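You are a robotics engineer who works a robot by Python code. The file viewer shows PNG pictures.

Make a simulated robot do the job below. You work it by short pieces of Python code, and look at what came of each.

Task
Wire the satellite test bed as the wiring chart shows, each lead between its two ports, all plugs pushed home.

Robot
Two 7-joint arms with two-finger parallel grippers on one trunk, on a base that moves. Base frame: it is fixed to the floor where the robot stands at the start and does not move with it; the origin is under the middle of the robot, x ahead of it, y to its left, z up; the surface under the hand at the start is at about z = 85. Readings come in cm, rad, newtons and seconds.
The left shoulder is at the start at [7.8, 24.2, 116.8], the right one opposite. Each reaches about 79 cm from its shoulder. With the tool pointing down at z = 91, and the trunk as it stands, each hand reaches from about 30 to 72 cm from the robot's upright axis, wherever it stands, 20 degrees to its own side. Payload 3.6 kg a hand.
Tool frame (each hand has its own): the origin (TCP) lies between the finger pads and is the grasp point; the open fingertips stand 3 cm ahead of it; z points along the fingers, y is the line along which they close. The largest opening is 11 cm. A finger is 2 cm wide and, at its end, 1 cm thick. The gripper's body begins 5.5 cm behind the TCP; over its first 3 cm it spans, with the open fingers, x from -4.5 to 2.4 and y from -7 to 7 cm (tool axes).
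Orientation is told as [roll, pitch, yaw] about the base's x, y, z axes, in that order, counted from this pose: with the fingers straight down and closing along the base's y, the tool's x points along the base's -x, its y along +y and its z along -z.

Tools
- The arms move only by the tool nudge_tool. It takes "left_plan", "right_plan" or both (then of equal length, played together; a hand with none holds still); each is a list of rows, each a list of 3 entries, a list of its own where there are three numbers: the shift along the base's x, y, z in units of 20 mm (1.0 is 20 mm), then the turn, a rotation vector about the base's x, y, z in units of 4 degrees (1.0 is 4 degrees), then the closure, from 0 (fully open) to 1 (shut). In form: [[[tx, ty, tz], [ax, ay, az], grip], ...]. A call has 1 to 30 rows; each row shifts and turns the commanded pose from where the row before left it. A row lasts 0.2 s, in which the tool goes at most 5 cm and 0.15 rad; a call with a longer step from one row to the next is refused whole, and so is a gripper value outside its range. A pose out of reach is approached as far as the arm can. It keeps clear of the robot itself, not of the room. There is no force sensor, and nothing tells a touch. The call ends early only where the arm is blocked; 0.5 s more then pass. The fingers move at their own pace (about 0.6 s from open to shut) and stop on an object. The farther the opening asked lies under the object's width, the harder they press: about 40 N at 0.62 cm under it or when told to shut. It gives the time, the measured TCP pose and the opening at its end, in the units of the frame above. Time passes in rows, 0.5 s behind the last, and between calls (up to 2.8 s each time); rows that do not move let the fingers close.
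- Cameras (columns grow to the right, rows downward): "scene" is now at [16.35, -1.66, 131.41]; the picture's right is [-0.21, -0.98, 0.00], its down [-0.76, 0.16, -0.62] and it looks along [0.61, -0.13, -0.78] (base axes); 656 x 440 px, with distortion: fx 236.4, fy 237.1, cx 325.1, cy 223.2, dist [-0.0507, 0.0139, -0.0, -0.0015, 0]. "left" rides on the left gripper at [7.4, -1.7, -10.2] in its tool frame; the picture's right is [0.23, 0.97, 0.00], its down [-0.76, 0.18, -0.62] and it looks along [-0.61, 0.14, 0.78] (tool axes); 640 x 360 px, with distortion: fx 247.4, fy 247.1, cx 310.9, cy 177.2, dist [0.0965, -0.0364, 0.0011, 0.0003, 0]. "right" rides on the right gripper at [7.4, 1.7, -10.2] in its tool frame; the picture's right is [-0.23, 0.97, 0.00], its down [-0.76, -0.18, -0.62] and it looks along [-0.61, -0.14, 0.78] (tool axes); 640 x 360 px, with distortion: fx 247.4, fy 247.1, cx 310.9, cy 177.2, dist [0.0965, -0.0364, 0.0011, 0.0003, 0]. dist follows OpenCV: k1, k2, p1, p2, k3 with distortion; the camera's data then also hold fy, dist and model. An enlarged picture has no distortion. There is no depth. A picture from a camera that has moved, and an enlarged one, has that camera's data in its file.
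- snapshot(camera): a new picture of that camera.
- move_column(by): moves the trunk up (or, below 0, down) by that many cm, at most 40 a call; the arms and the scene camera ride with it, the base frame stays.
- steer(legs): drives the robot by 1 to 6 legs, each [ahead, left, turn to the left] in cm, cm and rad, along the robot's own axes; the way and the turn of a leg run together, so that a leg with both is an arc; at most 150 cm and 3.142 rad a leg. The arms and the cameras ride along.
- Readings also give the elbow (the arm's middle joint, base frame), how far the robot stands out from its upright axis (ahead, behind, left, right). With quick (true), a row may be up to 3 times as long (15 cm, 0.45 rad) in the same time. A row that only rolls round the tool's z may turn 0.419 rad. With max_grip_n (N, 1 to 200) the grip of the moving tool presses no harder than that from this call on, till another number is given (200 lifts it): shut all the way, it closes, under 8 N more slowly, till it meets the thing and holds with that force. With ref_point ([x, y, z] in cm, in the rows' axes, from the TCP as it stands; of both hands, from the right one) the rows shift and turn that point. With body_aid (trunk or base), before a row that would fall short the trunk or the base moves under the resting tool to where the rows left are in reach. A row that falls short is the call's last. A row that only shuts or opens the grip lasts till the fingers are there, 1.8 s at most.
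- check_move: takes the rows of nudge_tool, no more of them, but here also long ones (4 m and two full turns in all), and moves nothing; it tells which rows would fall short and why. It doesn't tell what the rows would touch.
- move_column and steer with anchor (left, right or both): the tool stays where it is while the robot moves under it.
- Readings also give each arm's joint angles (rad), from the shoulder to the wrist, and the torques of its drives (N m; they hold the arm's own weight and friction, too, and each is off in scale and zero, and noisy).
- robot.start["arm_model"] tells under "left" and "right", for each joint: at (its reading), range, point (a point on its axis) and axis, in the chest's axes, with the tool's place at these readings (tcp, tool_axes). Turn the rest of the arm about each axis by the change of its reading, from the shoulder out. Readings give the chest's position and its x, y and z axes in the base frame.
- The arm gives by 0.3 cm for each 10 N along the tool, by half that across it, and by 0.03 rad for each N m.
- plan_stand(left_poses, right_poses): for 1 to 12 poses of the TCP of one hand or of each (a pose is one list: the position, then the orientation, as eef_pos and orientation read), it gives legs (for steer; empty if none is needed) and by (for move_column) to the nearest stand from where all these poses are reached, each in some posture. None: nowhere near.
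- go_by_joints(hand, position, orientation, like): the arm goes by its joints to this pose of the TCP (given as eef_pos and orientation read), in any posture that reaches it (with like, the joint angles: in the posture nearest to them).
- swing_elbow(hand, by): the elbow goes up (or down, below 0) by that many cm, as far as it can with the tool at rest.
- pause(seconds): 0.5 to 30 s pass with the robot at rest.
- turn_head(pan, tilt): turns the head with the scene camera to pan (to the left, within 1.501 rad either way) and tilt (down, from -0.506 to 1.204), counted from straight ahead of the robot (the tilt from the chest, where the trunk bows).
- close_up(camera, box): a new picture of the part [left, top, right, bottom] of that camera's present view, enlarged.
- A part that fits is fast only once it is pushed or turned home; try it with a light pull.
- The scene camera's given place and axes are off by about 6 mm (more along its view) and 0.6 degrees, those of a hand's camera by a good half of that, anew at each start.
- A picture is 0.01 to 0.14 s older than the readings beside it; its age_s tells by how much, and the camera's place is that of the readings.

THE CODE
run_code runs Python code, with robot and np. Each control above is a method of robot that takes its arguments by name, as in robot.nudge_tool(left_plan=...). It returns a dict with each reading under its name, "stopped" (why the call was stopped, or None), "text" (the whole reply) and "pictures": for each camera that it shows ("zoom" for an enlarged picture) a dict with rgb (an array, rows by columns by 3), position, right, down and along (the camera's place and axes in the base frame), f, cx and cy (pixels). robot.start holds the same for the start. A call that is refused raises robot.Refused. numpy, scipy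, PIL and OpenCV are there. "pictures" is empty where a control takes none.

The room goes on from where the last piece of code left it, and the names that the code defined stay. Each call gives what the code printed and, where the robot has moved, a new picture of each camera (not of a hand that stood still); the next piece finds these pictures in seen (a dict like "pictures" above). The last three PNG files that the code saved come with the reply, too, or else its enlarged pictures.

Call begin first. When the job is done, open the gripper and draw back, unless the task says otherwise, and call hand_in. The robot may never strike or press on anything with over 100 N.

Request:
begin()

```text
The code runs in /workdir/runs/start0.
time: 0.0
left_eef_pos: [44.99, 13.45, 113.19]
left_orientation: [0.0, 0.0, 0.001]
left_opening: 10.99
left_joint angles: [2.217, 0.595, -1.684, 1.815, 2.656, -1.998, 1.871]
left_joint torques: [13.01, -1.82, 6.79, -2.8, -0.1, 0.03, -0.21]
left_elbow: [32.17, 39.13, 129.3]
right_eef_pos: [47.14, -24.95, 118.25]
right_orientation: [-0.001, 0.001, -0.002]
right_opening: 11.01
right_joint angles: [2.517, 0.773, -1.998, 1.686, -1.71, 2.049, -3.011]
right_joint torques: [13.67, -2.56, 4.56, -1.91, 0.16, 0.11, 0.14]
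right_elbow: [25.83, -43.91, 133.01]
trunk travel left (down, up): [-28.5, 47.8]
robot x, y, heading: [-0.09, 0.16, 0.004]
stands out: [52.5, 27.3, 45.6, 51.7]
chest position: [5.94, 0.07, 117.08]
chest axes: [[0.9868, 0.0, -0.1621], [0.0, 1.0, 0.0], [0.1621, 0.0, 0.9868]]
head pan, tilt: [-0.209, 0.895]
at 0 s; pictures: scene, right, left
```

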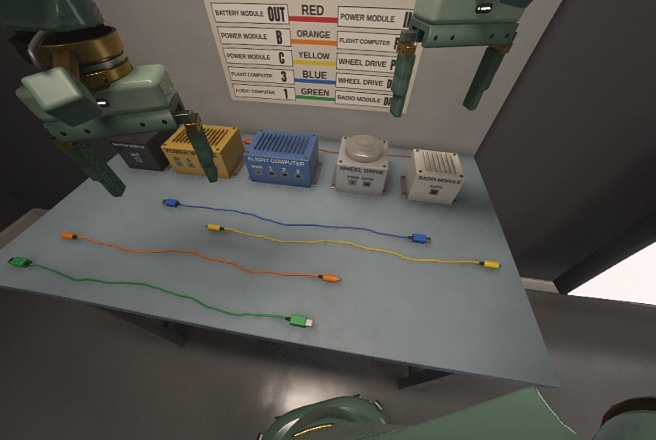

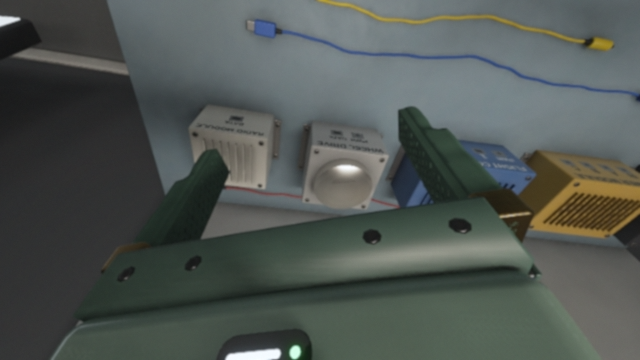

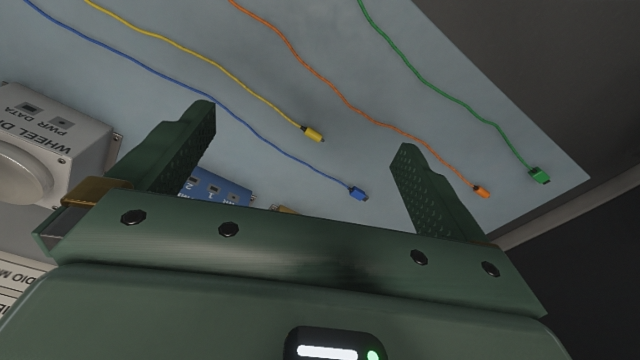

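```python
print(robot.start.keys())
print(robot.start['arm_model'])
for k,v in robot.start['pictures'].items():
    print(k,{a:b for a,b in v.items() if a!='rgb'})
r=robot.close_up(camera='scene',box=[190,0,450,130])
print(r['text'])
r=robot.close_up(camera='scene',box=[100,110,300,210])
r=robot.close_up(camera='scene',box=[280,110,480,210])
```

```text
dict_keys(['stopped', 'text', 'time', 'left_eef_pos', 'left_orientation', 'left_opening', 'left_joint angles', 'left_joint torques', 'left_elbow', 'right_eef_pos', 'right_orientation', 'right_opening', 'right_joint angles', 'right_joint torques', 'right_elbow', 'trunk travel left (down, up)', 'robot x, y, heading', 'stands out', 'chest position', 'chest axes', 'head pan, tilt', 'pictures', 'arm_model'])
{'left': {'at': [2.21674, 0.59498, -1.68512, 1.81497, 2.65726, -1.99805, 1.87152], 'range': [[-1.15192, 2.96706], [-0.40143, 2.56563], [-2.56563, 2.56563], [0.03491, 2.51327], [-2.86234, 2.86234], [-2.86234, 2.86234], [-3.00197, 3.00197]], 'point': [[1.93, 17.37, 0.02], [1.93, 24.18, 0.02], [8.12, 29.42, 4.69], [24.05, 39.27, 16.29], [29.4, 31.67, 18.95], [36.02, 13.38, 21.24], [36.91, 13.38, 15.81]], 'axis': [[0.0, -1.0, 0.0], [-0.6024, 0.0, 0.7982], [-0.661, -0.5605, -0.4989], [0.5474, 0.0944, -0.8315], [-0.3382, 0.9338, -0.1166], [-0.8973, 0.2556, 0.3599], [-0.1617, -0.0001, 0.9868]], 'slides': [False, False, False, False, False, False, False], 'tcp': [39.1, 13.38, 2.49], 'tool_axes': [[-0.9869, -0.001, -0.1617], [-0.001, 1.0, 0.0], [0.1617, 0.0001, -0.9868]]}, 'right': {'at': [2.51676, 0.77353, -1.99927, 1.68651, -1.71007, 2.04884, -3.00982], 'range': [[-1.15192, 2.96706], [-0.40143, 2.56563], [-2.56563, 2.56563], [0.03491, 2.51327], [-2.86234, 2.86234], [-2.86234, 2.86234], [-3.00197, 3.00197]], 'point': [[1.93, -17.36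, 0.02], [1.93, -24.17, 0.02], [5.84, -30.7, 5.45], [17.04, -44.07, 18.93], [24.53, -39.17, 22.58], [37.37, -24.93, 26.58], [38.26, -24.93, 21.15]], 'axis': [[0.0, -1.0, 0.0], [0.8114, 0.0, -0.5844], [0.4181, -0.6987, 0.5806], [-0.5685, 0.2972, 0.7671], [0.6555, 0.7271, 0.204], [-0.0301, 0.8586, -0.5117], [0.1624, 0.0001, -0.9867]], 'slides': [False, False, False, False, False, False, False], 'tcp': [40.46, -24.93, 7.83], 'tool_axes': [[-0.9867, 0.001, -0.1624], [0.001, 1.0, 0.0003], [0.1624, 0.0001, -0.9867]]}}
scene {'position': array([ 16.35,  -1.66, 131.41]), 'right': array([-2.077e-01, -9.782e-01,  1.000e-04]), 'down': array([-0.7636,  0.1621, -0.625 ]), 'along': array([ 0.6114, -0.1298, -0.7806]), 'f': 236.4, 'cx': 325.1, 'cy': 223.2, 'fy': 237.1, 'dist': array([-0.0507,  0.0139, -0.    , -0.0015,  0.    ]), 'model': 'radial', 'age_s': 0.044}
right {'position': array([ 39.76, -23.25, 128.23]), 'right': array([ 0.2287,  0.9735, -0.0014]), 'down': array([ 0.7623, -0.1782,  0.6223]), 'along': array([ 0.6056, -0.1433, -0.7828]), 'f': 247.4, 'cx': 310.9, 'cy': 177.2, 'fy': 247.1, 'dist': array([ 0.0965, -0.0364,  0.0011,  0.0003,  0.    ]), 'model': 'radial', 'age_s': 0.033}
left {'position': array([ 37.59,  11.64, 123.36]), 'right': array([-0.228 ,  0.9737,  0.0019]), 'down': array([0.763 , 0.1773, 0.6217]), 'along': array([ 0.605 ,  0.1432, -0.7833]), 'f': 247.4, 'cx': 310.9, 'cy': 177.2, 'fy': 247.1, 'dist': array([ 0.0965, -0.0364,  0.0011,  0.0003,  0.    ]), 'model': 'radial', 'age_s': 0.035}
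2.42 times; it has an f, cx and cy of its own
at 0 s; pictures: 002_zoom.png, 003_zoom.png, 004_zoom.png
```

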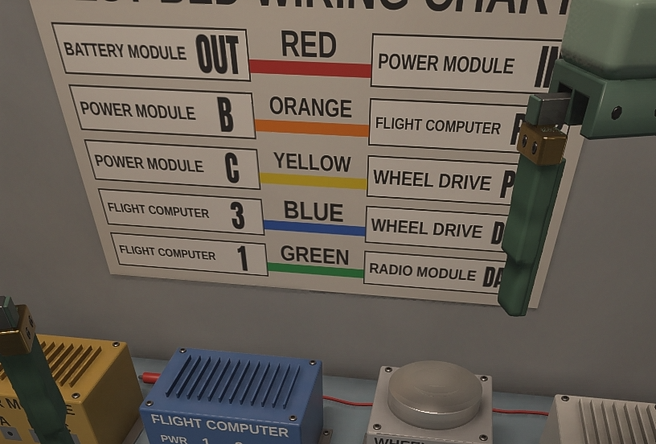

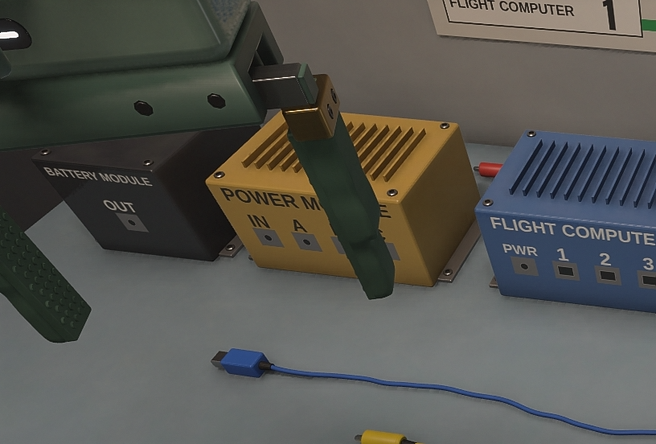

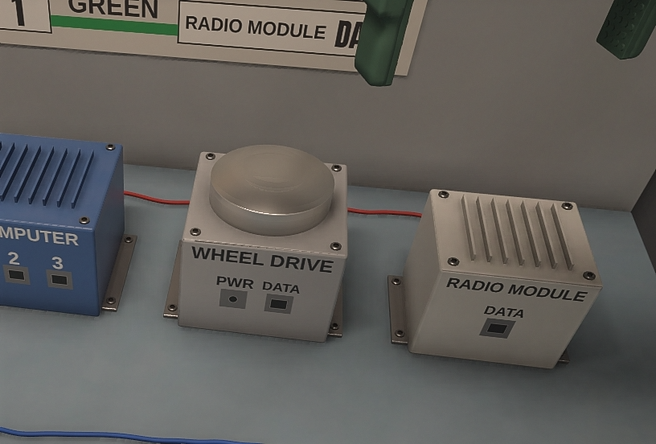

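```python
import cv2
from PIL import Image
from scipy.spatial.transform import Rotation as Rot
S={}
def upd(r):
    for k,v in r.items():
        if k not in('pictures','text'): S[k]=v
    return r
upd(robot.start)
R0=np.array([[-1,0,0],[0,1,0],[0,0,-1.]])
def ori2R(o): return Rot.from_euler('xyz',o).as_matrix()@R0
def R2ori(R): return Rot.from_matrix(R@R0.T).as_euler('xyz')
def pose(h): return np.array(S[h+'_eef_pos'],float), ori2R(S[h+'_orientation'])
def ray(p,uv):
    uv=np.array(uv,float).reshape(-1,2)
    K=np.array([[p['f'],0,p['cx']],[0,p.get('fy',p['f']),p['cy']],[0,0,1]])
    d=p.get('dist',None)
    d=np.zeros(5) if d is None else np.array(d,float)
    n=cv2.undistortPointsIter(uv.reshape(-1,1,2),K,d,None,None,(3,50,1e-9)).reshape(-1,2)
    v=n[:,:1]*p['right']+n[:,1:]*p['down']+p['along']
    return v/np.linalg.norm(v,axis=1,keepdims=True)
def onz(p,uv,z):
    v=ray(p,uv); t=(z-p['position'][2])/v[:,2]
    return p['position']+v*t[:,None]
def proj(p,X):
    X=np.array(X,float).reshape(-1,3)-p['position']
    c=np.stack([X@p['right'],X@p['down'],X@p['along']],1)
    K=np.array([[p['f'],0,p['cx']],[0,p.get('fy',p['f']),p['cy']],[0,0,1]])
    d=p.get('dist',None)
    d=np.zeros(5) if d is None else np.array(d,float)
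    return cv2.projectPoints(c,np.zeros(3),np.zeros(3),K,d)[0].reshape(-1,2)
def tri(obs):
    A=np.zeros((3,3));b=np.zeros(3)
    for p,uv in obs:
        v=ray(p,uv)[0];M=np.eye(3)-np.outer(v,v);A+=M;b+=M@p['position']
    X=np.linalg.solve(A,b)
    return X,[np.round(proj(p,X)[0]-uv,1) for p,uv in obs]
np.set_printoptions(precision=2,suppress=True,linewidth=150)
P0=robot.start['pictures']
print(onz(P0['scene'],[(170,203),(420,238),(213,227),(491,264),(68,236),(330,278),(18,262),(300,321),(556,387),(0,286),(475,155),(248,181),(310,187),(335,189),(385,194),(408,198),(452,204)],85.5))
r=upd(robot.nudge_tool(left_plan=[[[-0.3,1.5,0.6],[0,0,0],0]]*10,right_plan=[[[-0.4,-1.0,0.3],[0,0,0],0]]*10))
print(r['text'])
```

```text
[[ 67.94  30.51  85.5 ]
 [ 43.17 -30.56  85.5 ]
 [ 56.9   18.12  85.5 ]
 [ 33.18 -43.23  85.5 ]
 [ 61.54  53.72  85.5 ]
 [ 37.69  -7.25  85.5 ]
 [ 55.77  61.54  85.5 ]
 [ 30.29   0.2   85.5 ]
 [ 10.52 -39.55  85.5 ]
 [ 49.95  61.62  85.5 ]
 [ 70.35 -64.33  85.5 ]
 [ 72.38   9.45  85.5 ]
 [ 66.03  -7.83  85.5 ]
 [ 63.77 -14.58  85.5 ]
 [ 58.98 -27.71  85.5 ]
 [ 56.22 -33.38  85.5 ]
 [ 51.66 -44.3   85.5 ]]
time: 0.7
left_eef_pos: [44.11, 16.34, 114.46]
left_orientation: [-0.002, -0.002, -0.001]
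left_opening: 10.99
left_joint angles: [2.258, 0.681, -1.691, 1.854, 2.705, -2.042, 1.854]
left_joint torques: [12.67, -2.34, 6.19, -3.06, 0.04, 0.06, -0.17]
left_elbow: [30.56, 41.64, 129.65]
right_eef_pos: [46.93, -25.71, 118.53]
right_orientation: [-0.004, -0.006, -0.008]
right_opening: 11.01
right_joint angles: [2.674, 0.731, -2.218, 1.696, -1.538, 1.904, -3.009]
right_joint torques: [12.91, -2.92, 4.27, -2.32, 0.07, 0.26, 0.15]
right_elbow: [23.72, -43.28, 136.01]
right hand out of reach, approached as far as the arm can: row 1 (row 1: joint 7 at its end (1 is at the shoulder); short by 1.5 cm and 0.017 rad)
left joints allow a turn about the tool's z of: [5.236, -1.745]
right joints allow a turn about the tool's z of: [5.934, 0.0]
trunk travel left (down, up): [-28.5, 47.8]
robot x, y, heading: [-0.1, 0.17, 0.004]
stands out: [51.9, 27.3, 48.1, 51.1]
chest position: [5.93, 0.08, 117.08]
chest axes: [[0.9868, 0.0, -0.1621], [0.0, 1.0, 0.0001], [0.1621, -0.0001, 0.9868]]
head pan, tilt: [-0.209, 0.895]
at 1 s; pictures: scene, right, left
```

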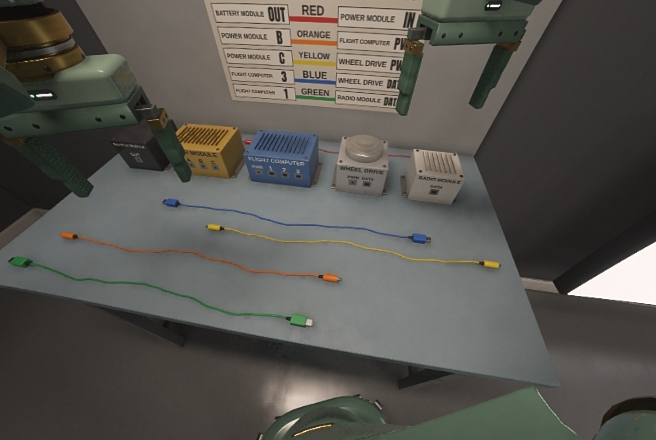

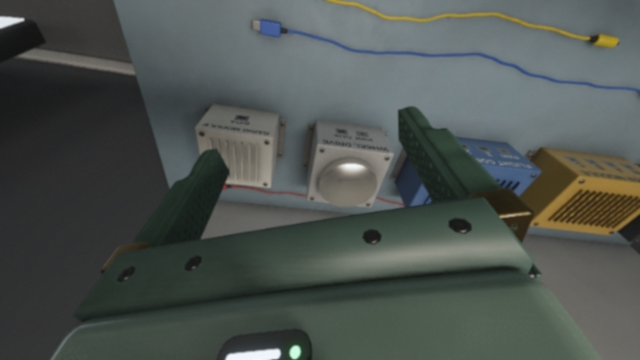

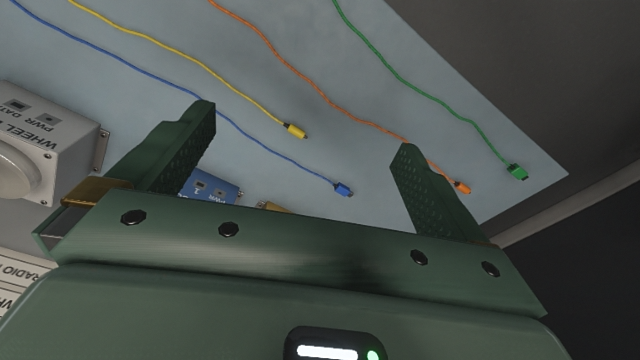

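```python
p=seen['scene']
print(onz(p,[(400,387),(183,345),(535,310)],0))
print(onz(p,[(383,405),(340,395),(260,435)],25))
z=robot.close_up(camera='scene',box=[300,0,460,120])
r=upd(robot.turn_head(pan=-0.1,tilt=1.2))
Image.fromarray(robot.snapshot(camera='scene')['pictures']['scene']['rgb']).save('a.png')
Image.fromarray(z['pictures']['zoom']['rgb']).save('b.png')
print(r['text'])
AM=robot.start['arm_model']
def fk(h,q,chest=None,full=False):
    m=AM[h]; R=np.eye(3); t=np.zeros(3); pts=[]
    for i in range(7):
        a=np.array(m['axis'][i]);a=a/np.linalg.norm(a);pt=np.array(m['point'][i])
        pts.append(R@pt+t)
        Ri=Rot.from_rotvec(a*(q[i]-m['at'][i])).as_matrix()
        t=t+R@(pt-Ri@pt); R=R@Ri
    P=R@np.array(m['tcp'])+t; Rt=R@np.array(m['tool_axes']).T
    if chest is None: chest=(np.array(S['chest position']),np.array(S['chest axes']).T)
    c,C=chest
    if full: return c+C@P, C@Rt, [c+C@x for x in pts]
    return c+C@P, C@Rt
for h in('left','right'):
    P,R=fk(h,S[h+'_joint angles']);print(P,R2ori(R),S[h+'_eef_pos'])
```

```text
[[  16.51  -37.51    0.  ]
 [  56.21   64.41    0.  ]
 [  32.84 -127.27    0.  ]]
[[ 12.65 -22.49  25.  ]
 [ 18.98  -7.93  25.  ]
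 [ 13.51  21.67  25.  ]]
time: 1.9
left_eef_pos: [44.16, 16.36, 114.42]
left_orientation: [0.0, 0.0, 0.001]
left_opening: 10.99
left_joint angles: [2.258, 0.681, -1.693, 1.852, 2.705, -2.044, 1.854]
left_joint torques: [12.52, -2.26, 6.78, -2.57, -0.04, 0.11, -0.24]
left_elbow: [30.47, 41.29, 129.31]
right_eef_pos: [46.93, -25.7, 118.53]
right_orientation: [-0.004, -0.006, -0.006]
right_opening: 11.01
right_joint angles: [2.672, 0.731, -2.218, 1.696, -1.539, 1.906, -3.011]
right_joint torques: [13.44, -3.2, 4.15, -2.55, 0.1, 0.09, 0.1]
right_elbow: [23.72, -43.28, 136.01]
trunk travel left (down, up): [-28.5, 47.8]
robot x, y, heading: [-0.09, 0.16, 0.004]
stands out: [51.9, 27.3, 48.0, 51.1]
chest position: [5.94, 0.08, 117.07]
chest axes: [[0.9868, 0.0, -0.1621], [0.0, 1.0, 0.0], [0.1621, 0.0, 0.9868]]
head pan, tilt: [-0.101, 1.201]
[ 44.23  16.42 114.43] [-0.  0.  0.] [44.16, 16.36, 114.42]
[ 46.87 -25.58 118.45] [-0.   -0.   -0.01] [46.93, -25.7, 118.53]
at 2 s; pictures: scene, a.png, b.png
```

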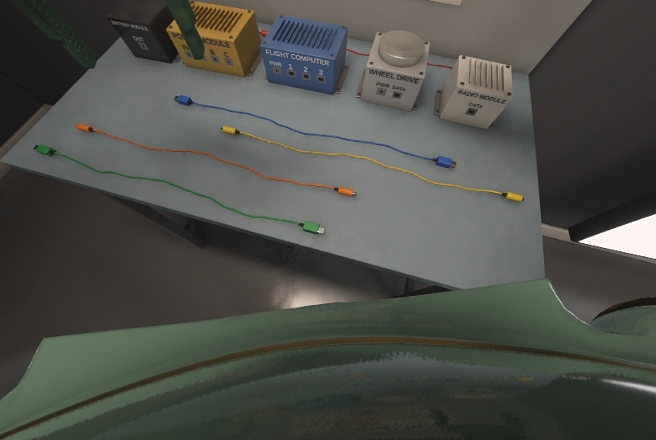

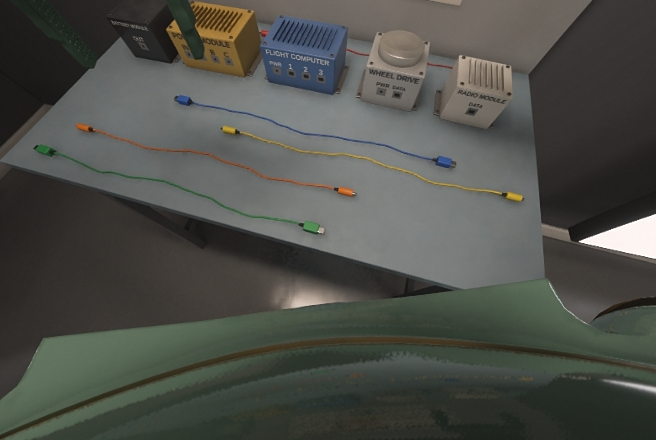

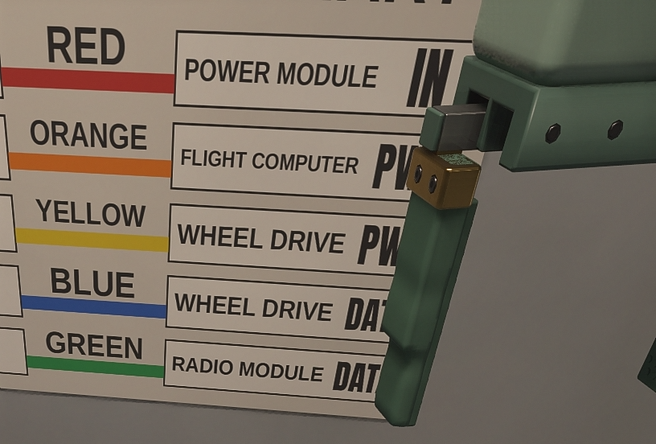

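```python
r=upd(robot.steer(legs=[[6.5,24.0,0],[0,0,-0.374]]))
print(r['text'])
r=upd(robot.turn_head(pan=0,tilt=0.75))
```

```text
time: 5.0
left_eef_pos: [53.51, 23.1, 114.47]
left_orientation: [0.0, 0.001, -0.373]
left_opening: 10.99
left_joint angles: [2.258, 0.679, -1.693, 1.852, 2.705, -2.044, 1.854]
left_joint torques: [11.81, -1.49, 7.18, -2.5, -0.06, 0.09, -0.24]
left_elbow: [50.11, 51.72, 129.48]
right_eef_pos: [40.83, -16.95, 118.5]
right_orientation: [0.002, -0.006, -0.382]
right_opening: 11.01
right_joint angles: [2.672, 0.735, -2.217, 1.696, -1.538, 1.904, -3.011]
right_joint torques: [13.48, -3.35, 4.18, -2.77, 0.09, 0.24, 0.09]
right_elbow: [13.14, -24.97, 135.58]
trunk travel left (down, up): [-28.5, 47.9]
robot x, y, heading: [6.46, 23.98, -0.369]
stands out: [51.9, 29.4, 48.1, 51.2]
chest position: [11.94, 22.06, 117.2]
chest axes: [[0.9184, -0.361, -0.1622], [0.3658, 0.9307, -0.0003], [0.151, -0.0591, 0.9868]]
head pan, tilt: [-0.101, 1.201]
at 6 s; pictures: scene, right, left
```

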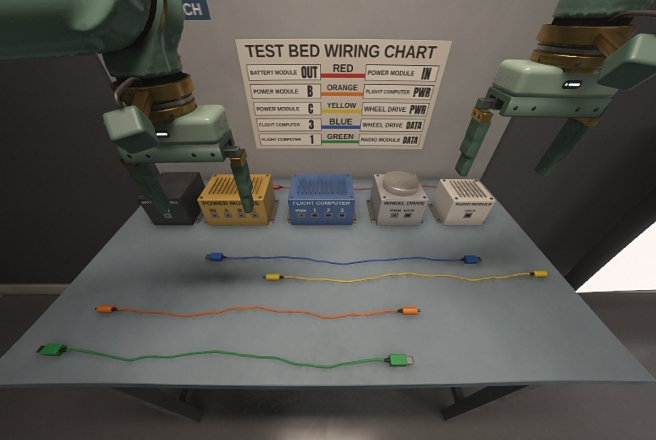

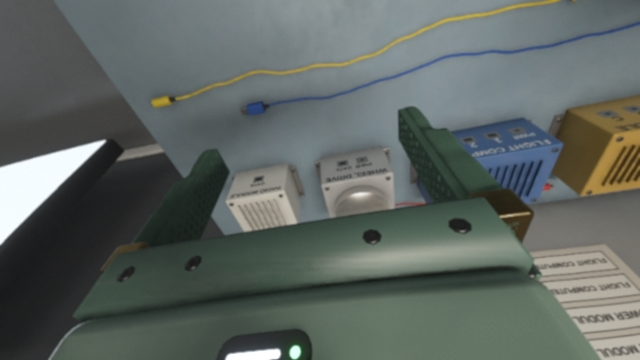

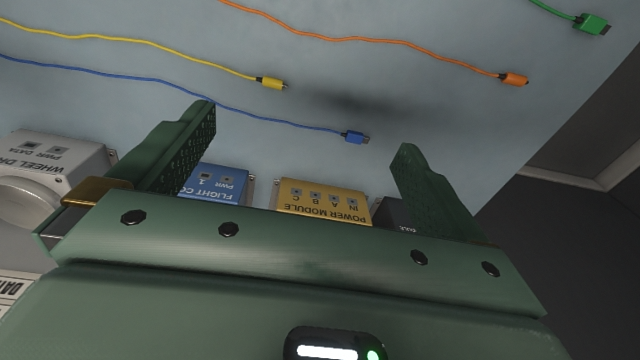

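```python
def zoom(cam,box):
    return robot.close_up(camera=cam,box=[int(round(b)) for b in box])['pictures']['zoom']
def zat(cam,c,s=6):
    W,H=(656,440) if cam=='scene' else (640,360)
    w,h=W/s/2,H/s/2
    cx=min(max(c[0],w),W-w);cy=min(max(c[1],h),H-h)
    return zoom(cam,[cx-w,cy-h,cx+w,cy+h])
def save(name,*ims,cols=2):
    ims=[i['rgb'] if isinstance(i,dict) else i for i in ims]
    H=max(i.shape[0] for i in ims);W=max(i.shape[1] for i in ims)
    cols=min(cols,len(ims));rows=-(-len(ims)//cols)
    o=np.zeros((H*rows,W*cols,3),np.uint8)
    for k,i in enumerate(ims):
        o[(k//cols)*H:(k//cols)*H+i.shape[0],(k%cols)*W:(k%cols)*W+i.shape[1]]=i
    Image.fromarray(o).save(name)
A=[zoom('scene',[230,30,460,160])]+[zat('scene',c) for c in[(225,205),(320,205),(430,205)]]
save('a.png',*A)
B=[zat('scene',c) for c in[(240,265),(500,265),(80,330),(405,335)]]
save('b.png',*B)
print({k:v for k,v in A[1].items() if k!='rgb'})
sc1=seen['scene']
```

```text
{'position': array([ 22.59,  17.81, 132.6 ]), 'right': array([-0.37, -0.93,  0.  ]), 'down': array([-0.64,  0.25, -0.73]), 'along': array([ 0.68, -0.27, -0.68]), 'f': 1372.8, 'cx': 918.0, 'cy': 329.5, 'age_s': 0.019}
at 6 s; pictures: a.png, b.png
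```

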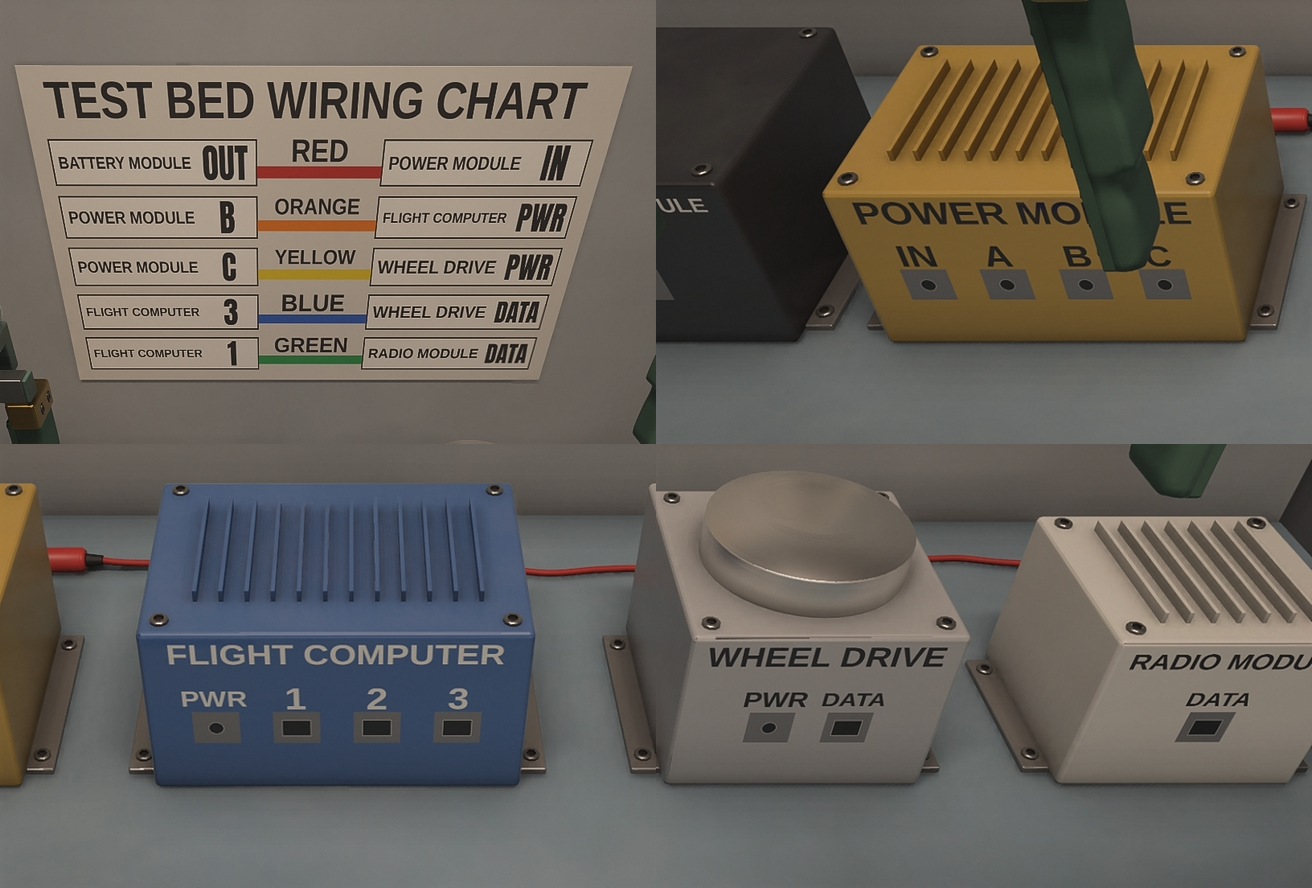

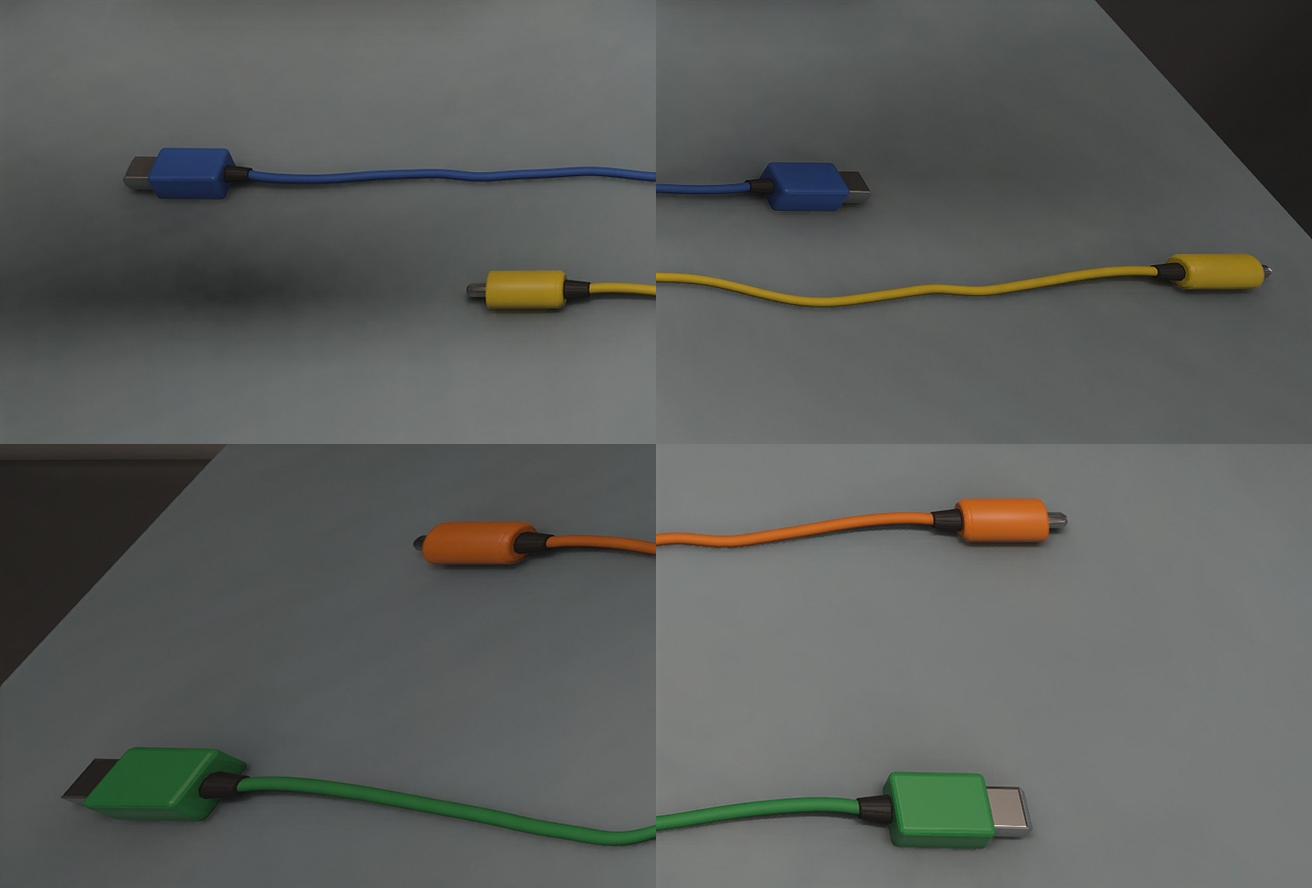

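```python
ANG=-0.374
def RT(): return Rot.from_euler('z',ANG).as_matrix()
def toT(X): return np.array(X,float)@RT()
def frT(X): return np.array(X,float)@RT().T
def onn(p,uv,n):
    v=toT(ray(p,uv));o=toT(p['position']);t=(n-o[0])/v[:,0]
    return o+v*t[:,None]
def mz(ps,uv,cols=2):
    H,W=ps[0]['rgb'].shape[:2]
    k=int(uv[1]//H)*cols+int(uv[0]//W)
    return ps[k],np.array([uv[0]%W,uv[1]%H],float)
print(A[1]['rgb'].shape)
for uv in[(893,342),(1245,342),(157,786),(518,786),(665,784),(915,784),(1058,783),(800,342)]:
    print(uv,toT(onz(*mz(A,uv),85))[0])
n0=toT(onz(*mz(A,(157,786)),85))[0][0]
for nm,uv in dict(IN=(928,285),A=(1007,285),B=(1086,285),C=(1164,285),PWR=(216,728),p1=(296,728),p2=(377,728),p3=(457,728),WP=(768,728),WD=(846,728),RD=(1205,727),top=(300,634),topw=(800,638)).items():
    print(nm,onn(*mz(A,uv),n0)[0])
print('back top',toT(onz(*mz(A,(300,484)),95))[0],'wall',toT(onz(*mz(A,(580,518)),85))[0],'red',toT(onz(*mz(A,(65,558)),85.8))[0],toT(onz(*mz(A,(975,560)),85.2))[0])
for nm,uv in dict(bl=(192,170),br=(803,183),yl=(525,289),yr=(1218,271),ol=(475,542),orr=(1002,520),gl=(160,783),gr=(940,808)).items():
    print(nm,toT(onz(*mz(B,uv),85.8))[0])
print(toT(onz(sc1,[(10,386),(650,381),(0,360),(500,200)],85)))
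print(toT([*S['robot x, y, heading'][:2],0]))
```

```text
(444, 656, 3)
(893, 342) [64.46 59.01 85.  ]
(1245, 342) [64.45 41.33 85.  ]
(157, 786) [64.5  34.68 85.  ]
(518, 786) [64.49 16.92 85.  ]
(665, 784) [64.52  9.72 85.  ]
(915, 784) [64.51 -2.99 85.  ]
(1058, 783) [ 64.58 -10.28  85.  ]
(800, 342) [64.46 63.69 85.  ]
IN [64.5  56.06 88.76]
A [64.5  52.24 88.76]
B [64.5  48.42 88.76]
C [64.5  44.64 88.76]
PWR [64.5  31.52 88.79]
p1 [64.5  27.73 88.79]
p2 [64.5  23.9  88.79]
p3 [64.5  20.11 88.78]
WP [64.5   5.25 88.79]
WD [64.5   1.43 88.79]
RD [ 64.5  -16.11  88.85]
top [64.5  27.38 94.37]
topw [64.5   4.88 94.31]
back top [76.04 27.71 95.  ] wall [88.45 11.09 85.  ] red [82.98 41.9  85.8 ] [ 84.22 -12.42  85.2 ]
bl [52.18 52.4  85.8 ]
br [ 51.23 -12.09  85.8 ]
yl [46.13 37.06 85.8 ]
yr [ 46.52 -27.57  85.8 ]
ol [37.74 71.93 85.8 ]
orr [37.71  7.1  85.8 ]
gl [29.56 76.41 85.8 ]
gr [28.27 11.55 85.8 ]
[[ 24.14  79.4   85.  ]
 [ 24.66 -32.72  85.  ]
 [ 28.15  85.33  85.  ]
 [ 76.8  -34.63  85.  ]]
[-2.75 24.68  0.  ]
at 6 s; pictures: none, as the robot has not moved
```

```python
from scipy.optimize import least_squares
def RotT(yaw=0,tilt=0,roll=0):
    # tool rotation in base frame; yaw rel. table (deg), tilt: fingers point forward (deg); roll about plug axis
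    return Rot.from_euler('z',ANG+np.radians(yaw)).as_matrix()@Rot.from_euler('x',np.radians(roll)).as_matrix()@Rot.from_euler('y',-np.radians(tilt)).as_matrix()@R0
def P6(pT,R): return [float(x) for x in list(frT(pT))+list(R2ori(R))]
print(RotT(0,20))
for h in('left','right'):
  for pT,R in[([83,42,87.5],RotT(90)),([83,42,87.5],RotT(-90)),([83,-23,87.5],RotT(90,20)),([80,20,105],RotT(0,20)),([62,20,91],RotT(0,20))]:
    try:
        r=robot.plan_stand(**{h+'_poses':[P6(pT,R)]});print(h,pT,r['text'])
    except robot.Refused as e: print(e)
```

```text
[[-0.87  0.37  0.32]
 [ 0.34  0.93 -0.12]
 [-0.34  0.   -0.94]]
left [83, 42, 87.5] legs: [[15.0, 7.5, 0.0], [0.0, 0.0, -1.047]]
by: 0.0
left [83, 42, 87.5] legs: [[15.0, 7.5, 0.0], [0.0, 0.0, -1.047]]
by: 0.0
left [83, -23, 87.5] legs: [[37.5, -90.0, 0.0]]
by: 0.0
left [80, 20, 105] legs: [[15.0, 0.0, 0.0], [0.0, 0.0, -0.524]]
by: 0.0
left [62, 20, 91] legs: [[15.0, 0.0, 0.0]]
by: 0.0
right [83, 42, 87.5] legs: [[15.0, 15.0, 0.0], [0.0, 0.0, 1.047]]
by: 0.0
right [83, 42, 87.5] legs: [[15.0, 15.0, 0.0], [0.0, 0.0, 1.047]]
by: 0.0
right [83, -23, 87.5] legs: [[15.0, -30.0, 0.0], [0.0, 0.0, 1.047]]
by: 0.0
right [80, 20, 105] legs: [[15.0, 15.0, 0.0], [0.0, 0.0, 0.262]]
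by: 0.0
right [62, 20, 91] legs: [[7.5, 0.0, 0.0]]
by: 0.0
at 6 s; pictures: scene
```

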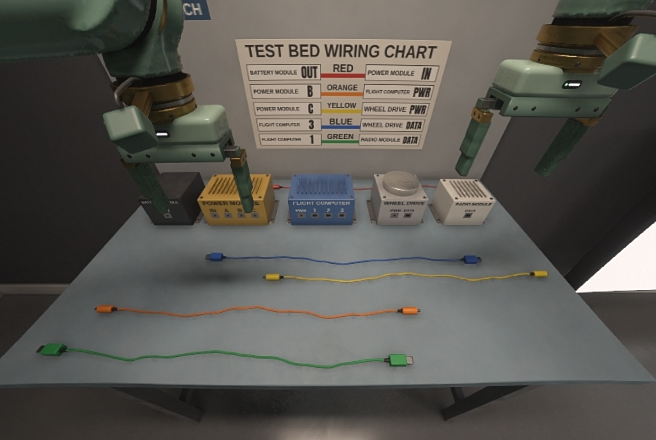

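```python
def chest_at(n=None,t=None,hd=0,dz=0):
    c=np.array(S['chest position']);C=np.array(S['chest axes']).T
    if n is None: return c,C
    x,y,h0=S['robot x, y, heading']
    Rz=Rot.from_euler('z',ANG+np.radians(hd)-h0).as_matrix()
    return frT([n,t,dz])+Rz@(c-np.array([x,y,0])),Rz@C
def rv(a,th):
    K=np.array([[0,-a[2],a[1]],[a[2],0,-a[0]],[-a[1],a[0],0]]);return np.eye(3)+np.sin(th)*K+(1-np.cos(th))*K@K
MD={h:(np.array(AM[h]['at']),np.array(AM[h]['point']),np.array(AM[h]['axis'])/np.linalg.norm(AM[h]['axis'],axis=1,keepdims=True),np.array(AM[h]['tcp']),np.array(AM[h]['tool_axes']).T,np.array(AM[h]['range'])) for h in('left','right')}
def fkj(h,q,ch):
    at,pt,ax,tcp,ta,rg=MD[h];c,C=ch;R=C.copy();t=c.copy();ps=[];axs=[]
    for i in range(7):
        ps.append(R@pt[i]+t);axs.append(R@ax[i])
        Ri=rv(ax[i],q[i]-at[i]);t=t+R@(pt[i]-Ri@pt[i]);R=R@Ri
    P=R@tcp+t;ps=np.array(ps);axs=np.array(axs)
    J=np.vstack([np.cross(axs,P-ps).T/20,axs.T])
    return P,R@ta,J,ps
def ik(h,P,R,q0,ch,it=80,null=0.05):
    rg=MD[h][5];mid=rg.mean(1);hw=(rg[:,1]-rg[:,0])/2;q=np.array(q0,float)
    for k in range(it):
        p,r,J,ps=fkj(h,q,ch)
        e=np.r_[(P-p)/20,cv2.Rodrigues(R@r.T)[0].ravel()]
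        ne=np.linalg.norm(e)
        if ne>0.4:e*=0.4/ne
        Jp=J.T@np.linalg.inv(J@J.T+1e-3*np.eye(6))
        u=(q-mid)/hw;g=-null*(u**5*6+0.5*u)*(k<it-6)
        q=np.clip(q+Jp@e+(np.eye(7)-Jp@J)@g,rg[:,0],rg[:,1])
    p,r,J,ps=fkj(h,q,ch)
    err=np.linalg.norm(P-p)+20*np.linalg.norm(cv2.Rodrigues(R@r.T)[0])
    return q,err,np.min(np.minimum(q-rg[:,0],rg[:,1]-q)),ps
def sols(h,pT,R,ch=None,N=30):
    ch=ch or chest_at();rg=MD[h][5];out=[];rs=np.random.RandomState(0)
    for k in range(N):
        q,e,m,ps=ik(h,frT(pT),R,rs.uniform(rg[:,0],rg[:,1]),ch,it=150)
        if e<0.15 and not any(np.abs(q-o[0]).max()<0.5 for o in out): out.append((q,m,toT(ps[3])))
    return sorted(out,key=lambda o:-o[1])
for h,pT,R in[('left',[61,45,91],RotT(0,20)),('left',[45,60,88],RotT(90,20)),('left',[45,30,88],RotT(-90,20)),('right',[61,5,91],RotT(0,20)),('right',[45,-10,88],RotT(-90,20)),('right',[45,20,88],RotT(90,20))]:
    print(h,pT)
    for o in sols(h,pT,R,chest_at(5,25)): print('  ',o[0],round(o[1],2),o[2])
```

```text
left [61, 45, 91]
   [ 1.32  0.72 -1.28  1.77  1.52 -1.75  1.54] 0.75 [ 36.51  67.65 107.59]
   [ 1.87  0.69 -2.01  1.77 -2.23  1.24 -2.28] 0.55 [ 38.67  66.96 119.13]
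   [ 0.7  -0.23  0.08  1.77  1.9   2.51  2.03] 0.18 [30.92 42.4  92.25]
left [45, 60, 88]
   [ 1.78  1.09 -2.02  2.13 -2.53  1.85 -1.05] 0.34 [ 29.74  75.72 116.41]
   [-0.84  2.4   0.39  2.13 -2.08  1.23 -0.67] 0.17 [ 34.35  69.53 127.48]
   [ 0.69  0.96 -0.7   2.13  2.77  2.77 -1.99] 0.09 [ 24.8   73.72 101.29]
   [ 1.15  1.12 -1.27  2.13  1.86 -2.26 -2.92] 0.08 [ 27.04  76.02 108.69]
   [ 0.5  -0.35  0.41  2.13  1.14  2.67  2.75] 0.05 [25.28 39.62 89.82]
left [45, 30, 88]
   [ 1.23  0.6  -1.38  2.04  1.69 -1.58  0.28] 0.47 [ 37.28  64.36 104.27]
   [ 1.26  0.6  -1.41  2.04 -2.36  1.55  2.51] 0.47 [ 37.51  64.45 104.85]
   [ 0.54  0.11 -0.53  2.04  2.59  2.77  1.25] 0.09 [26.76 51.26 88.89]
right [61, 5, 91]
   [ 1.28  0.7  -1.22  1.75  1.51 -1.78  1.52] 0.76 [ 35.98 -17.15 106.69]
   [ 1.87  0.68 -2.01  1.75 -2.21  1.23 -2.29] 0.55 [ 38.34 -16.69 119.18]
   [ 0.71 -0.22  0.07  1.75  1.91  2.5   2.04] 0.18 [30.85  7.61 92.35]
right [45, -10, 88]
   [ 1.78  1.08 -2.02  2.12 -2.52  1.84 -1.06] 0.34 [ 29.41 -25.44 116.5 ]
   [-0.84  2.4   0.4   2.12 -2.07  1.23 -0.68] 0.16 [ 33.97 -19.35 127.42]
   [ 0.71  0.95 -0.71  2.12  2.76  2.77 -2.01] 0.09 [ 24.49 -23.38 101.21]
   [ 1.15  1.1  -1.27  2.12  1.85 -2.26 -2.94] 0.06 [ 26.65 -25.73 108.53]
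   [ 0.51 -0.35  0.4   2.12  1.15  2.67  2.76] 0.06 [25.26 10.38 89.86]
right [45, 20, 88]
   [ 1.24  0.59 -1.38  2.04  1.7  -1.58  0.27] 0.48 [ 36.86 -14.25 104.29]
   [ 1.27  0.6  -1.42  2.04 -2.35  1.54  2.5 ] 0.48 [ 37.16 -14.36 105.03]
   [ 0.55  0.11 -0.53  2.04  2.6   2.77  1.24] 0.09 [26.55 -1.05 88.94]
at 6 s; pictures: none, as the robot has not moved
```

```python
CMD={}
def gj(h,pT,R,like=None):
    p=P6(pT,R)
    kw=dict(hand=h,position=p[:3],orientation=p[3:])
    if like is not None: kw['like']=[float(x) for x in like]
    r=upd(robot.go_by_joints(**kw));CMD[h]=(frT(pT),R);return r
def st(h):
    P,R=pose(h);e=Rot.from_matrix(RT().T@R@R0.T).as_euler('yxz',degrees=True)
    return f"{h} T{toT(P)} yaw {e[2]:.1f} tilt {-e[0]:.1f} roll {e[1]:.1f} open {S[h+'_opening']} q{np.array(S[h+'_joint angles'])} elbow {toT(S[h+'_elbow'])}"
print(sols('right',[42,-5,112],RotT(0,20))[:2])
r=gj('right',[42,-5,112],RotT(0,20),[1.8,0.7,-1.4,1.9,2.2,-1.75,1.6]);print(r['stopped'],st('right'))
r=gj('left',[42,55,112],RotT(0,20),[1.8,0.7,-1.4,1.9,2.2,-1.75,1.6]);print(r['stopped'],st('left'))
print(r['text'])
```

```text
[(array([-0.23,  2.16,  0.62,  2.15,  2.22, -1.39,  1.3 ]), np.float64(0.3598018698260881), array([ 14.25, -24.38, 133.22])), (array([ 2.04,  1.18, -1.46,  2.15,  2.26, -2.01,  1.64]), np.float64(0.3596865854494107), array([ 18.7 , -27.08, 121.55]))]
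None right T[ 42.11  -4.88 111.96] yaw -0.1 tilt 20.1 roll -0.2 open 11.01 q[ 2.11  1.18 -1.51  2.15  2.28 -2.    1.64] elbow [ 18.81 -27.23 121.53]
None left T[ 42.03  54.93 111.95] yaw -0.0 tilt 19.9 roll -0.2 open 10.99 q[ 2.04  1.19 -1.44  2.15  2.28 -2.03  1.64] elbow [ 18.64  76.96 121.09]
time: 13.1
left_eef_pos: [59.19, 35.78, 111.95]
left_orientation: [-0.003, -0.347, -0.373]
left_opening: 10.99
left_joint angles: [2.035, 1.189, -1.436, 2.15, 2.283, -2.032, 1.642]
left_joint torques: [8.91, -3.37, 6.31, -2.07, -0.39, 0.07, -0.14]
left_elbow: [45.47, 64.83, 121.09]
right_eef_pos: [37.42, -19.96, 111.95]
right_orientation: [-0.003, -0.35, -0.375]
right_opening: 11.01
right_joint angles: [2.1, 1.18, -1.513, 2.155, 2.272, -1.995, 1.635]
right_joint torques: [10.55, -2.25, 4.69, -0.89, -0.1, 0.08, 0.11]
right_elbow: [7.56, -31.86, 121.82]
trunk travel left (down, up): [-27.9, 48.4]
robot x, y, heading: [6.46, 23.97, -0.367]
stands out: [47.0, 29.4, 58.7, 58.5]
chest position: [12.26, 21.83, 116.81]
chest axes: [[0.9183, -0.36, -0.1648], [0.3651, 0.931, 0.0001], [0.1534, -0.0603, 0.9863]]
head pan, tilt: [-0.002, 0.752]
at 13 s; pictures: scene, right, left
```

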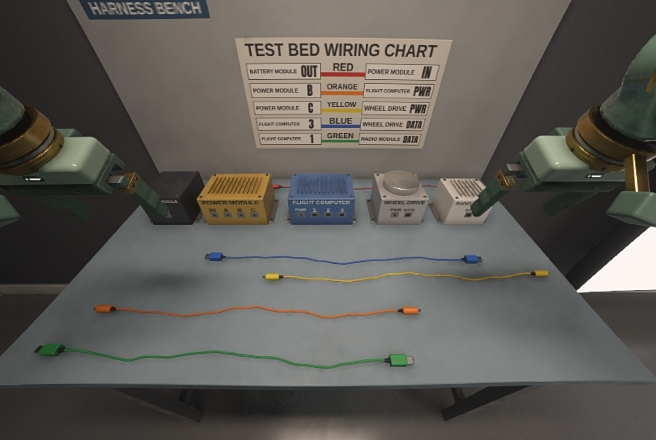

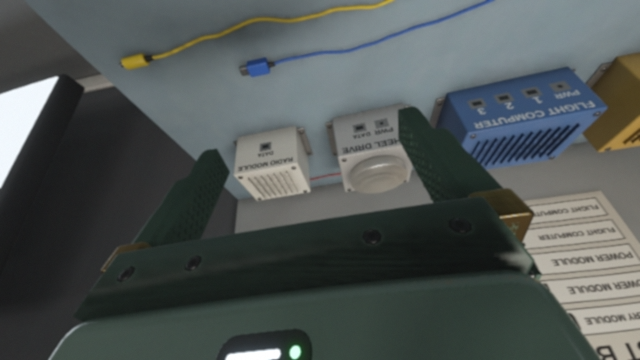

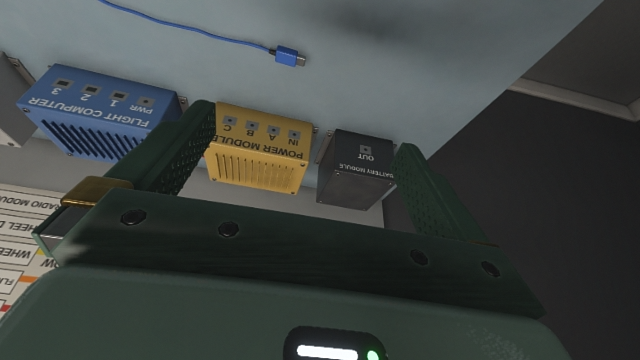

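```python
G={'left':0.0,'right':0.0}
def rows_to(h,P1,R1,P0=None,R0_=None,v=3.0,w=0.12,grip=None):
    if P0 is None: P0,R0_=pose(h)
    d=P1-P0;a=Rot.from_matrix(R1@R0_.T).as_rotvec()
    n=max(1,int(np.ceil(max(np.linalg.norm(d)/v,np.linalg.norm(a)/w))))
    g=G[h] if grip is None else grip
    return [[[float(x) for x in d/n/2],[float(x) for x in np.degrees(a)/n/4],float(g)]]*n
LAST={}
def nud(h,rows,**kw):
    r=None
    for i in range(0,len(rows),30):
        r=upd(robot.nudge_tool(**{h+'_plan':rows[i:i+30]},**kw));LAST.update(r['pictures'])
        odd=[l for l in r['text'].split('\n') if any(w in l for w in('reach','block','short','stopp','touch','backed','collid'))]
        if r['stopped'] or odd:
            print('!!',r['stopped'],odd);r['bad']=True;return r
    r['bad']=False
    return r
def mv(h,pT=None,R=None,v=3.0,w=0.12,check=True,fix=0):
    P0,Rc=pose(h);P1=P0 if pT is None else frT(pT);R=Rc if R is None else R
    rows=rows_to(h,P1,R,v=v,w=w)
    if check:
        c=robot.check_move(**{h+'_plan':rows_to(h,P1,R,v=4.5,w=0.14)[:30]})
        LAST['chk']=c
        if 'short' in c['text'] and 'no row' not in c['text'].lower(): raise Exception('check: '+c['text'])
    r=nud(h,rows)
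    if r['bad']: raise Exception('move fell short '+st(h))
    for k in range(fix):
        r=nud(h,rows_to(h,P1,R))
    return r
def rel(h,dT,v=1.0,**kw):
    d=frT(dT);n=max(1,int(np.ceil(np.linalg.norm(d)/v)))
    return nud(h,[[[float(x) for x in d/n/2],[0,0,0],float(G[h])]]*n,**kw)
def grip(h,cm,**kw):
    G[h]=float(np.clip(1-cm/11,0,1));return nud(h,[[[0,0,0],[0,0,0],G[h]]],**kw)
def base():
    x,y,hd=S['robot x, y, heading'];b=toT([x,y,0]);return np.array([b[0],b[1],np.degrees(hd-ANG)])
def drive(n,t,hd=None,**kw):
    b=base();hd=b[2] if hd is None else hd
    a=np.radians(b[2]);d=np.array([n-b[0],t-b[1]]);l=[d[0]*np.cos(a)+d[1]*np.sin(a),-d[0]*np.sin(a)+d[1]*np.cos(a)]
    legs=[]
    if np.hypot(*l)>0.3: legs.append([float(l[0]),float(l[1]),0.0])
    if abs(hd-b[2])>0.5: legs.append([0.0,0.0,float(np.radians(hd-b[2]))])
    r=upd(robot.steer(legs=legs,**kw));LAST.update(r['pictures']);print('base',base(),r['stopped']);return r
r=drive(7,25);print(r['text'][-500:])
c=robot.check_move(left_plan=rows_to('left',frT([56,50,98]),RotT(0,20)));print(c)
```

```text
base [ 6.77 24.83  0.06] None
 -0.348, -0.369]
right_opening: 11.01
right_joint angles: [2.1, 1.18, -1.513, 2.154, 2.274, -1.997, 1.634]
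right_joint torques: [11.24, -1.72, 4.73, -0.92, -0.03, 0.07, 0.08]
right_elbow: [16.84, -35.44, 121.7]
trunk travel left (down, up): [-28.1, 48.2]
robot x, y, heading: [15.37, 20.64, -0.373]
stands out: [47.1, 32.8, 58.7, 58.5]
chest position: [21.08, 18.65, 116.79]
chest axes: [[0.9187, -0.3586, -0.1655], [0.3637, 0.9315, 0.0001], [0.1542, -0.0603, 0.9862]]
head pan, tilt: [-0.002, 0.752]
{'stopped': None, 'text': 'every row is in reach', 'every row is in reach': '', 'pictures': {}}
at 15 s; pictures: scene, right, left
```

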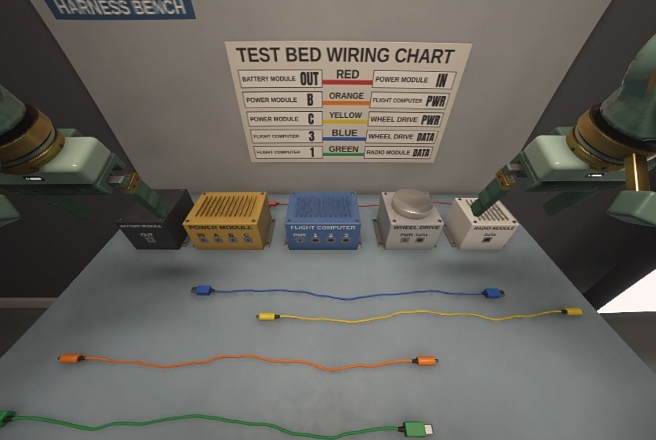

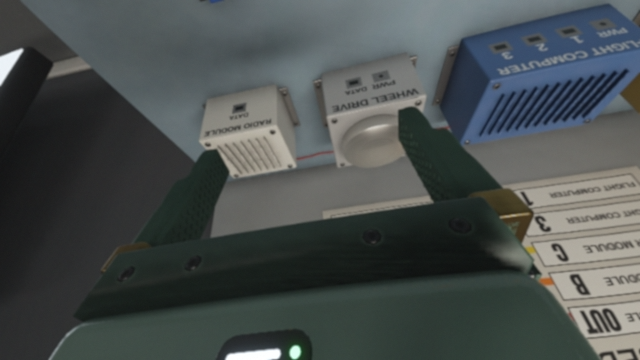

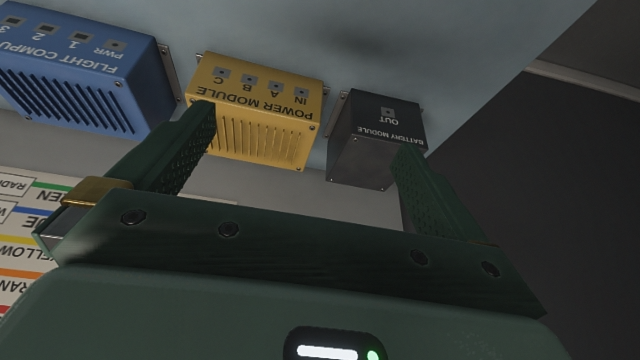

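```python
def mv(h,pT=None,R=None,v=3.0,w=0.12,check=True,fix=0):
    P0,Rc=pose(h);P1=P0 if pT is None else frT(pT);R=Rc if R is None else R
    rows=rows_to(h,P1,R,v=v,w=w)
    if check:
        c=robot.check_move(**{h+'_plan':rows_to(h,P1,R,v=4.5,w=0.14)[:30]})
        if 'every row is in reach' not in c['text']: raise Exception('check: '+c['text'])
    r=nud(h,rows)
    if r['bad']: raise Exception('move fell short '+st(h))
    for k in range(fix):
        r=nud(h,rows_to(h,P1,R))
    return r
def zpt(cam,pT,s=6):
    p=robot.snapshot(camera=cam)['pictures'][cam]
    z=zat(cam,proj(p,frT(pT))[0],s)
    if cam!='scene': z['tool']=pose(cam)
    z['cam']=cam
    return z
mv('left',[57,50,94],RotT(0,20));print(st('left'))
mv('right',[57,3,94],RotT(0,20));print(st('right'))
Z=[zpt('left',[64.5,52.2,88.8]),zpt('left',[64.5,48.4,88.8]),zpt('right',[64.5,5.25,88.8]),zpt('right',[64.5,1.43,88.8])]
save('a.png',*Z)
for z in Z: print({k:v for k,v in z.items() if k!='rgb'})
```

```text
left T[56.87 50.17 94.04] yaw 0.1 tilt 19.9 roll 0.1 open 10.99 q[ 1.58  0.99 -1.53  2.06  1.63 -1.64  1.59] elbow [ 33.95  73.85 113.8 ]
right T[56.88  3.1  93.94] yaw 0.1 tilt 19.9 roll -0.2 open 11.01 q[ 1.65  0.91 -1.62  2.06  1.63 -1.63  1.69] elbow [ 36.29 -21.51 114.49]
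{'position': array([ 60.92,  27.91, 101.06]), 'right': array([ 0.15,  0.99, -0.08]), 'down': array([ 0.53, -0.02,  0.85]), 'along': array([ 0.83, -0.17, -0.53]), 'f': 1477.5, 'cx': 260.3, 'cy': 221.9, 'age_s': 0.046, 'tool': (array([71.26, 25.91, 94.05]), array([[-0.88,  0.36,  0.32],
       [ 0.34,  0.93, -0.12],
       [-0.34,  0.  , -0.94]])), 'cam': 'left'}
{'position': array([ 60.92,  27.91, 101.06]), 'right': array([ 0.15,  0.99, -0.08]), 'down': array([ 0.53, -0.02,  0.85]), 'along': array([ 0.83, -0.17, -0.53]), 'f': 1479.5, 'cx': 511.1, 'cy': 263.9, 'age_s': 0.046, 'tool': (array([71.26, 25.91, 94.05]), array([[-0.88,  0.36,  0.32],
       [ 0.34,  0.93, -0.12],
       [-0.34,  0.  , -0.94]])), 'cam': 'left'}
{'position': array([ 45.05, -12.38, 100.95]), 'right': array([0.55, 0.83, 0.07]), 'down': array([ 0.41, -0.35,  0.85]), 'along': array([ 0.73, -0.44, -0.53]), 'f': 1479.5, 'cx': 101.2, 'cy': 263.9, 'age_s': 0.044, 'tool': (array([ 54.08, -17.9 ,  93.94]), array([[-0.88,  0.36,  0.32],
       [ 0.34,  0.93, -0.13],
       [-0.34, -0.  , -0.94]])), 'cam': 'right'}
{'position': array([ 45.05, -12.38, 100.95]), 'right': array([0.55, 0.83, 0.07]), 'down': array([ 0.41, -0.35,  0.85]), 'along': array([ 0.73, -0.44, -0.53]), 'f': 1477.5, 'cx': 354.6, 'cy': 216.2, 'age_s': 0.044, 'tool': (array([ 54.08, -17.9 ,  93.94]), array([[-0.88,  0.36,  0.32],
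       [ 0.34,  0.93, -0.13],
       [-0.34, -0.  , -0.94]])), 'cam': 'right'}
at 19 s; pictures: scene, right, left, a.png
```

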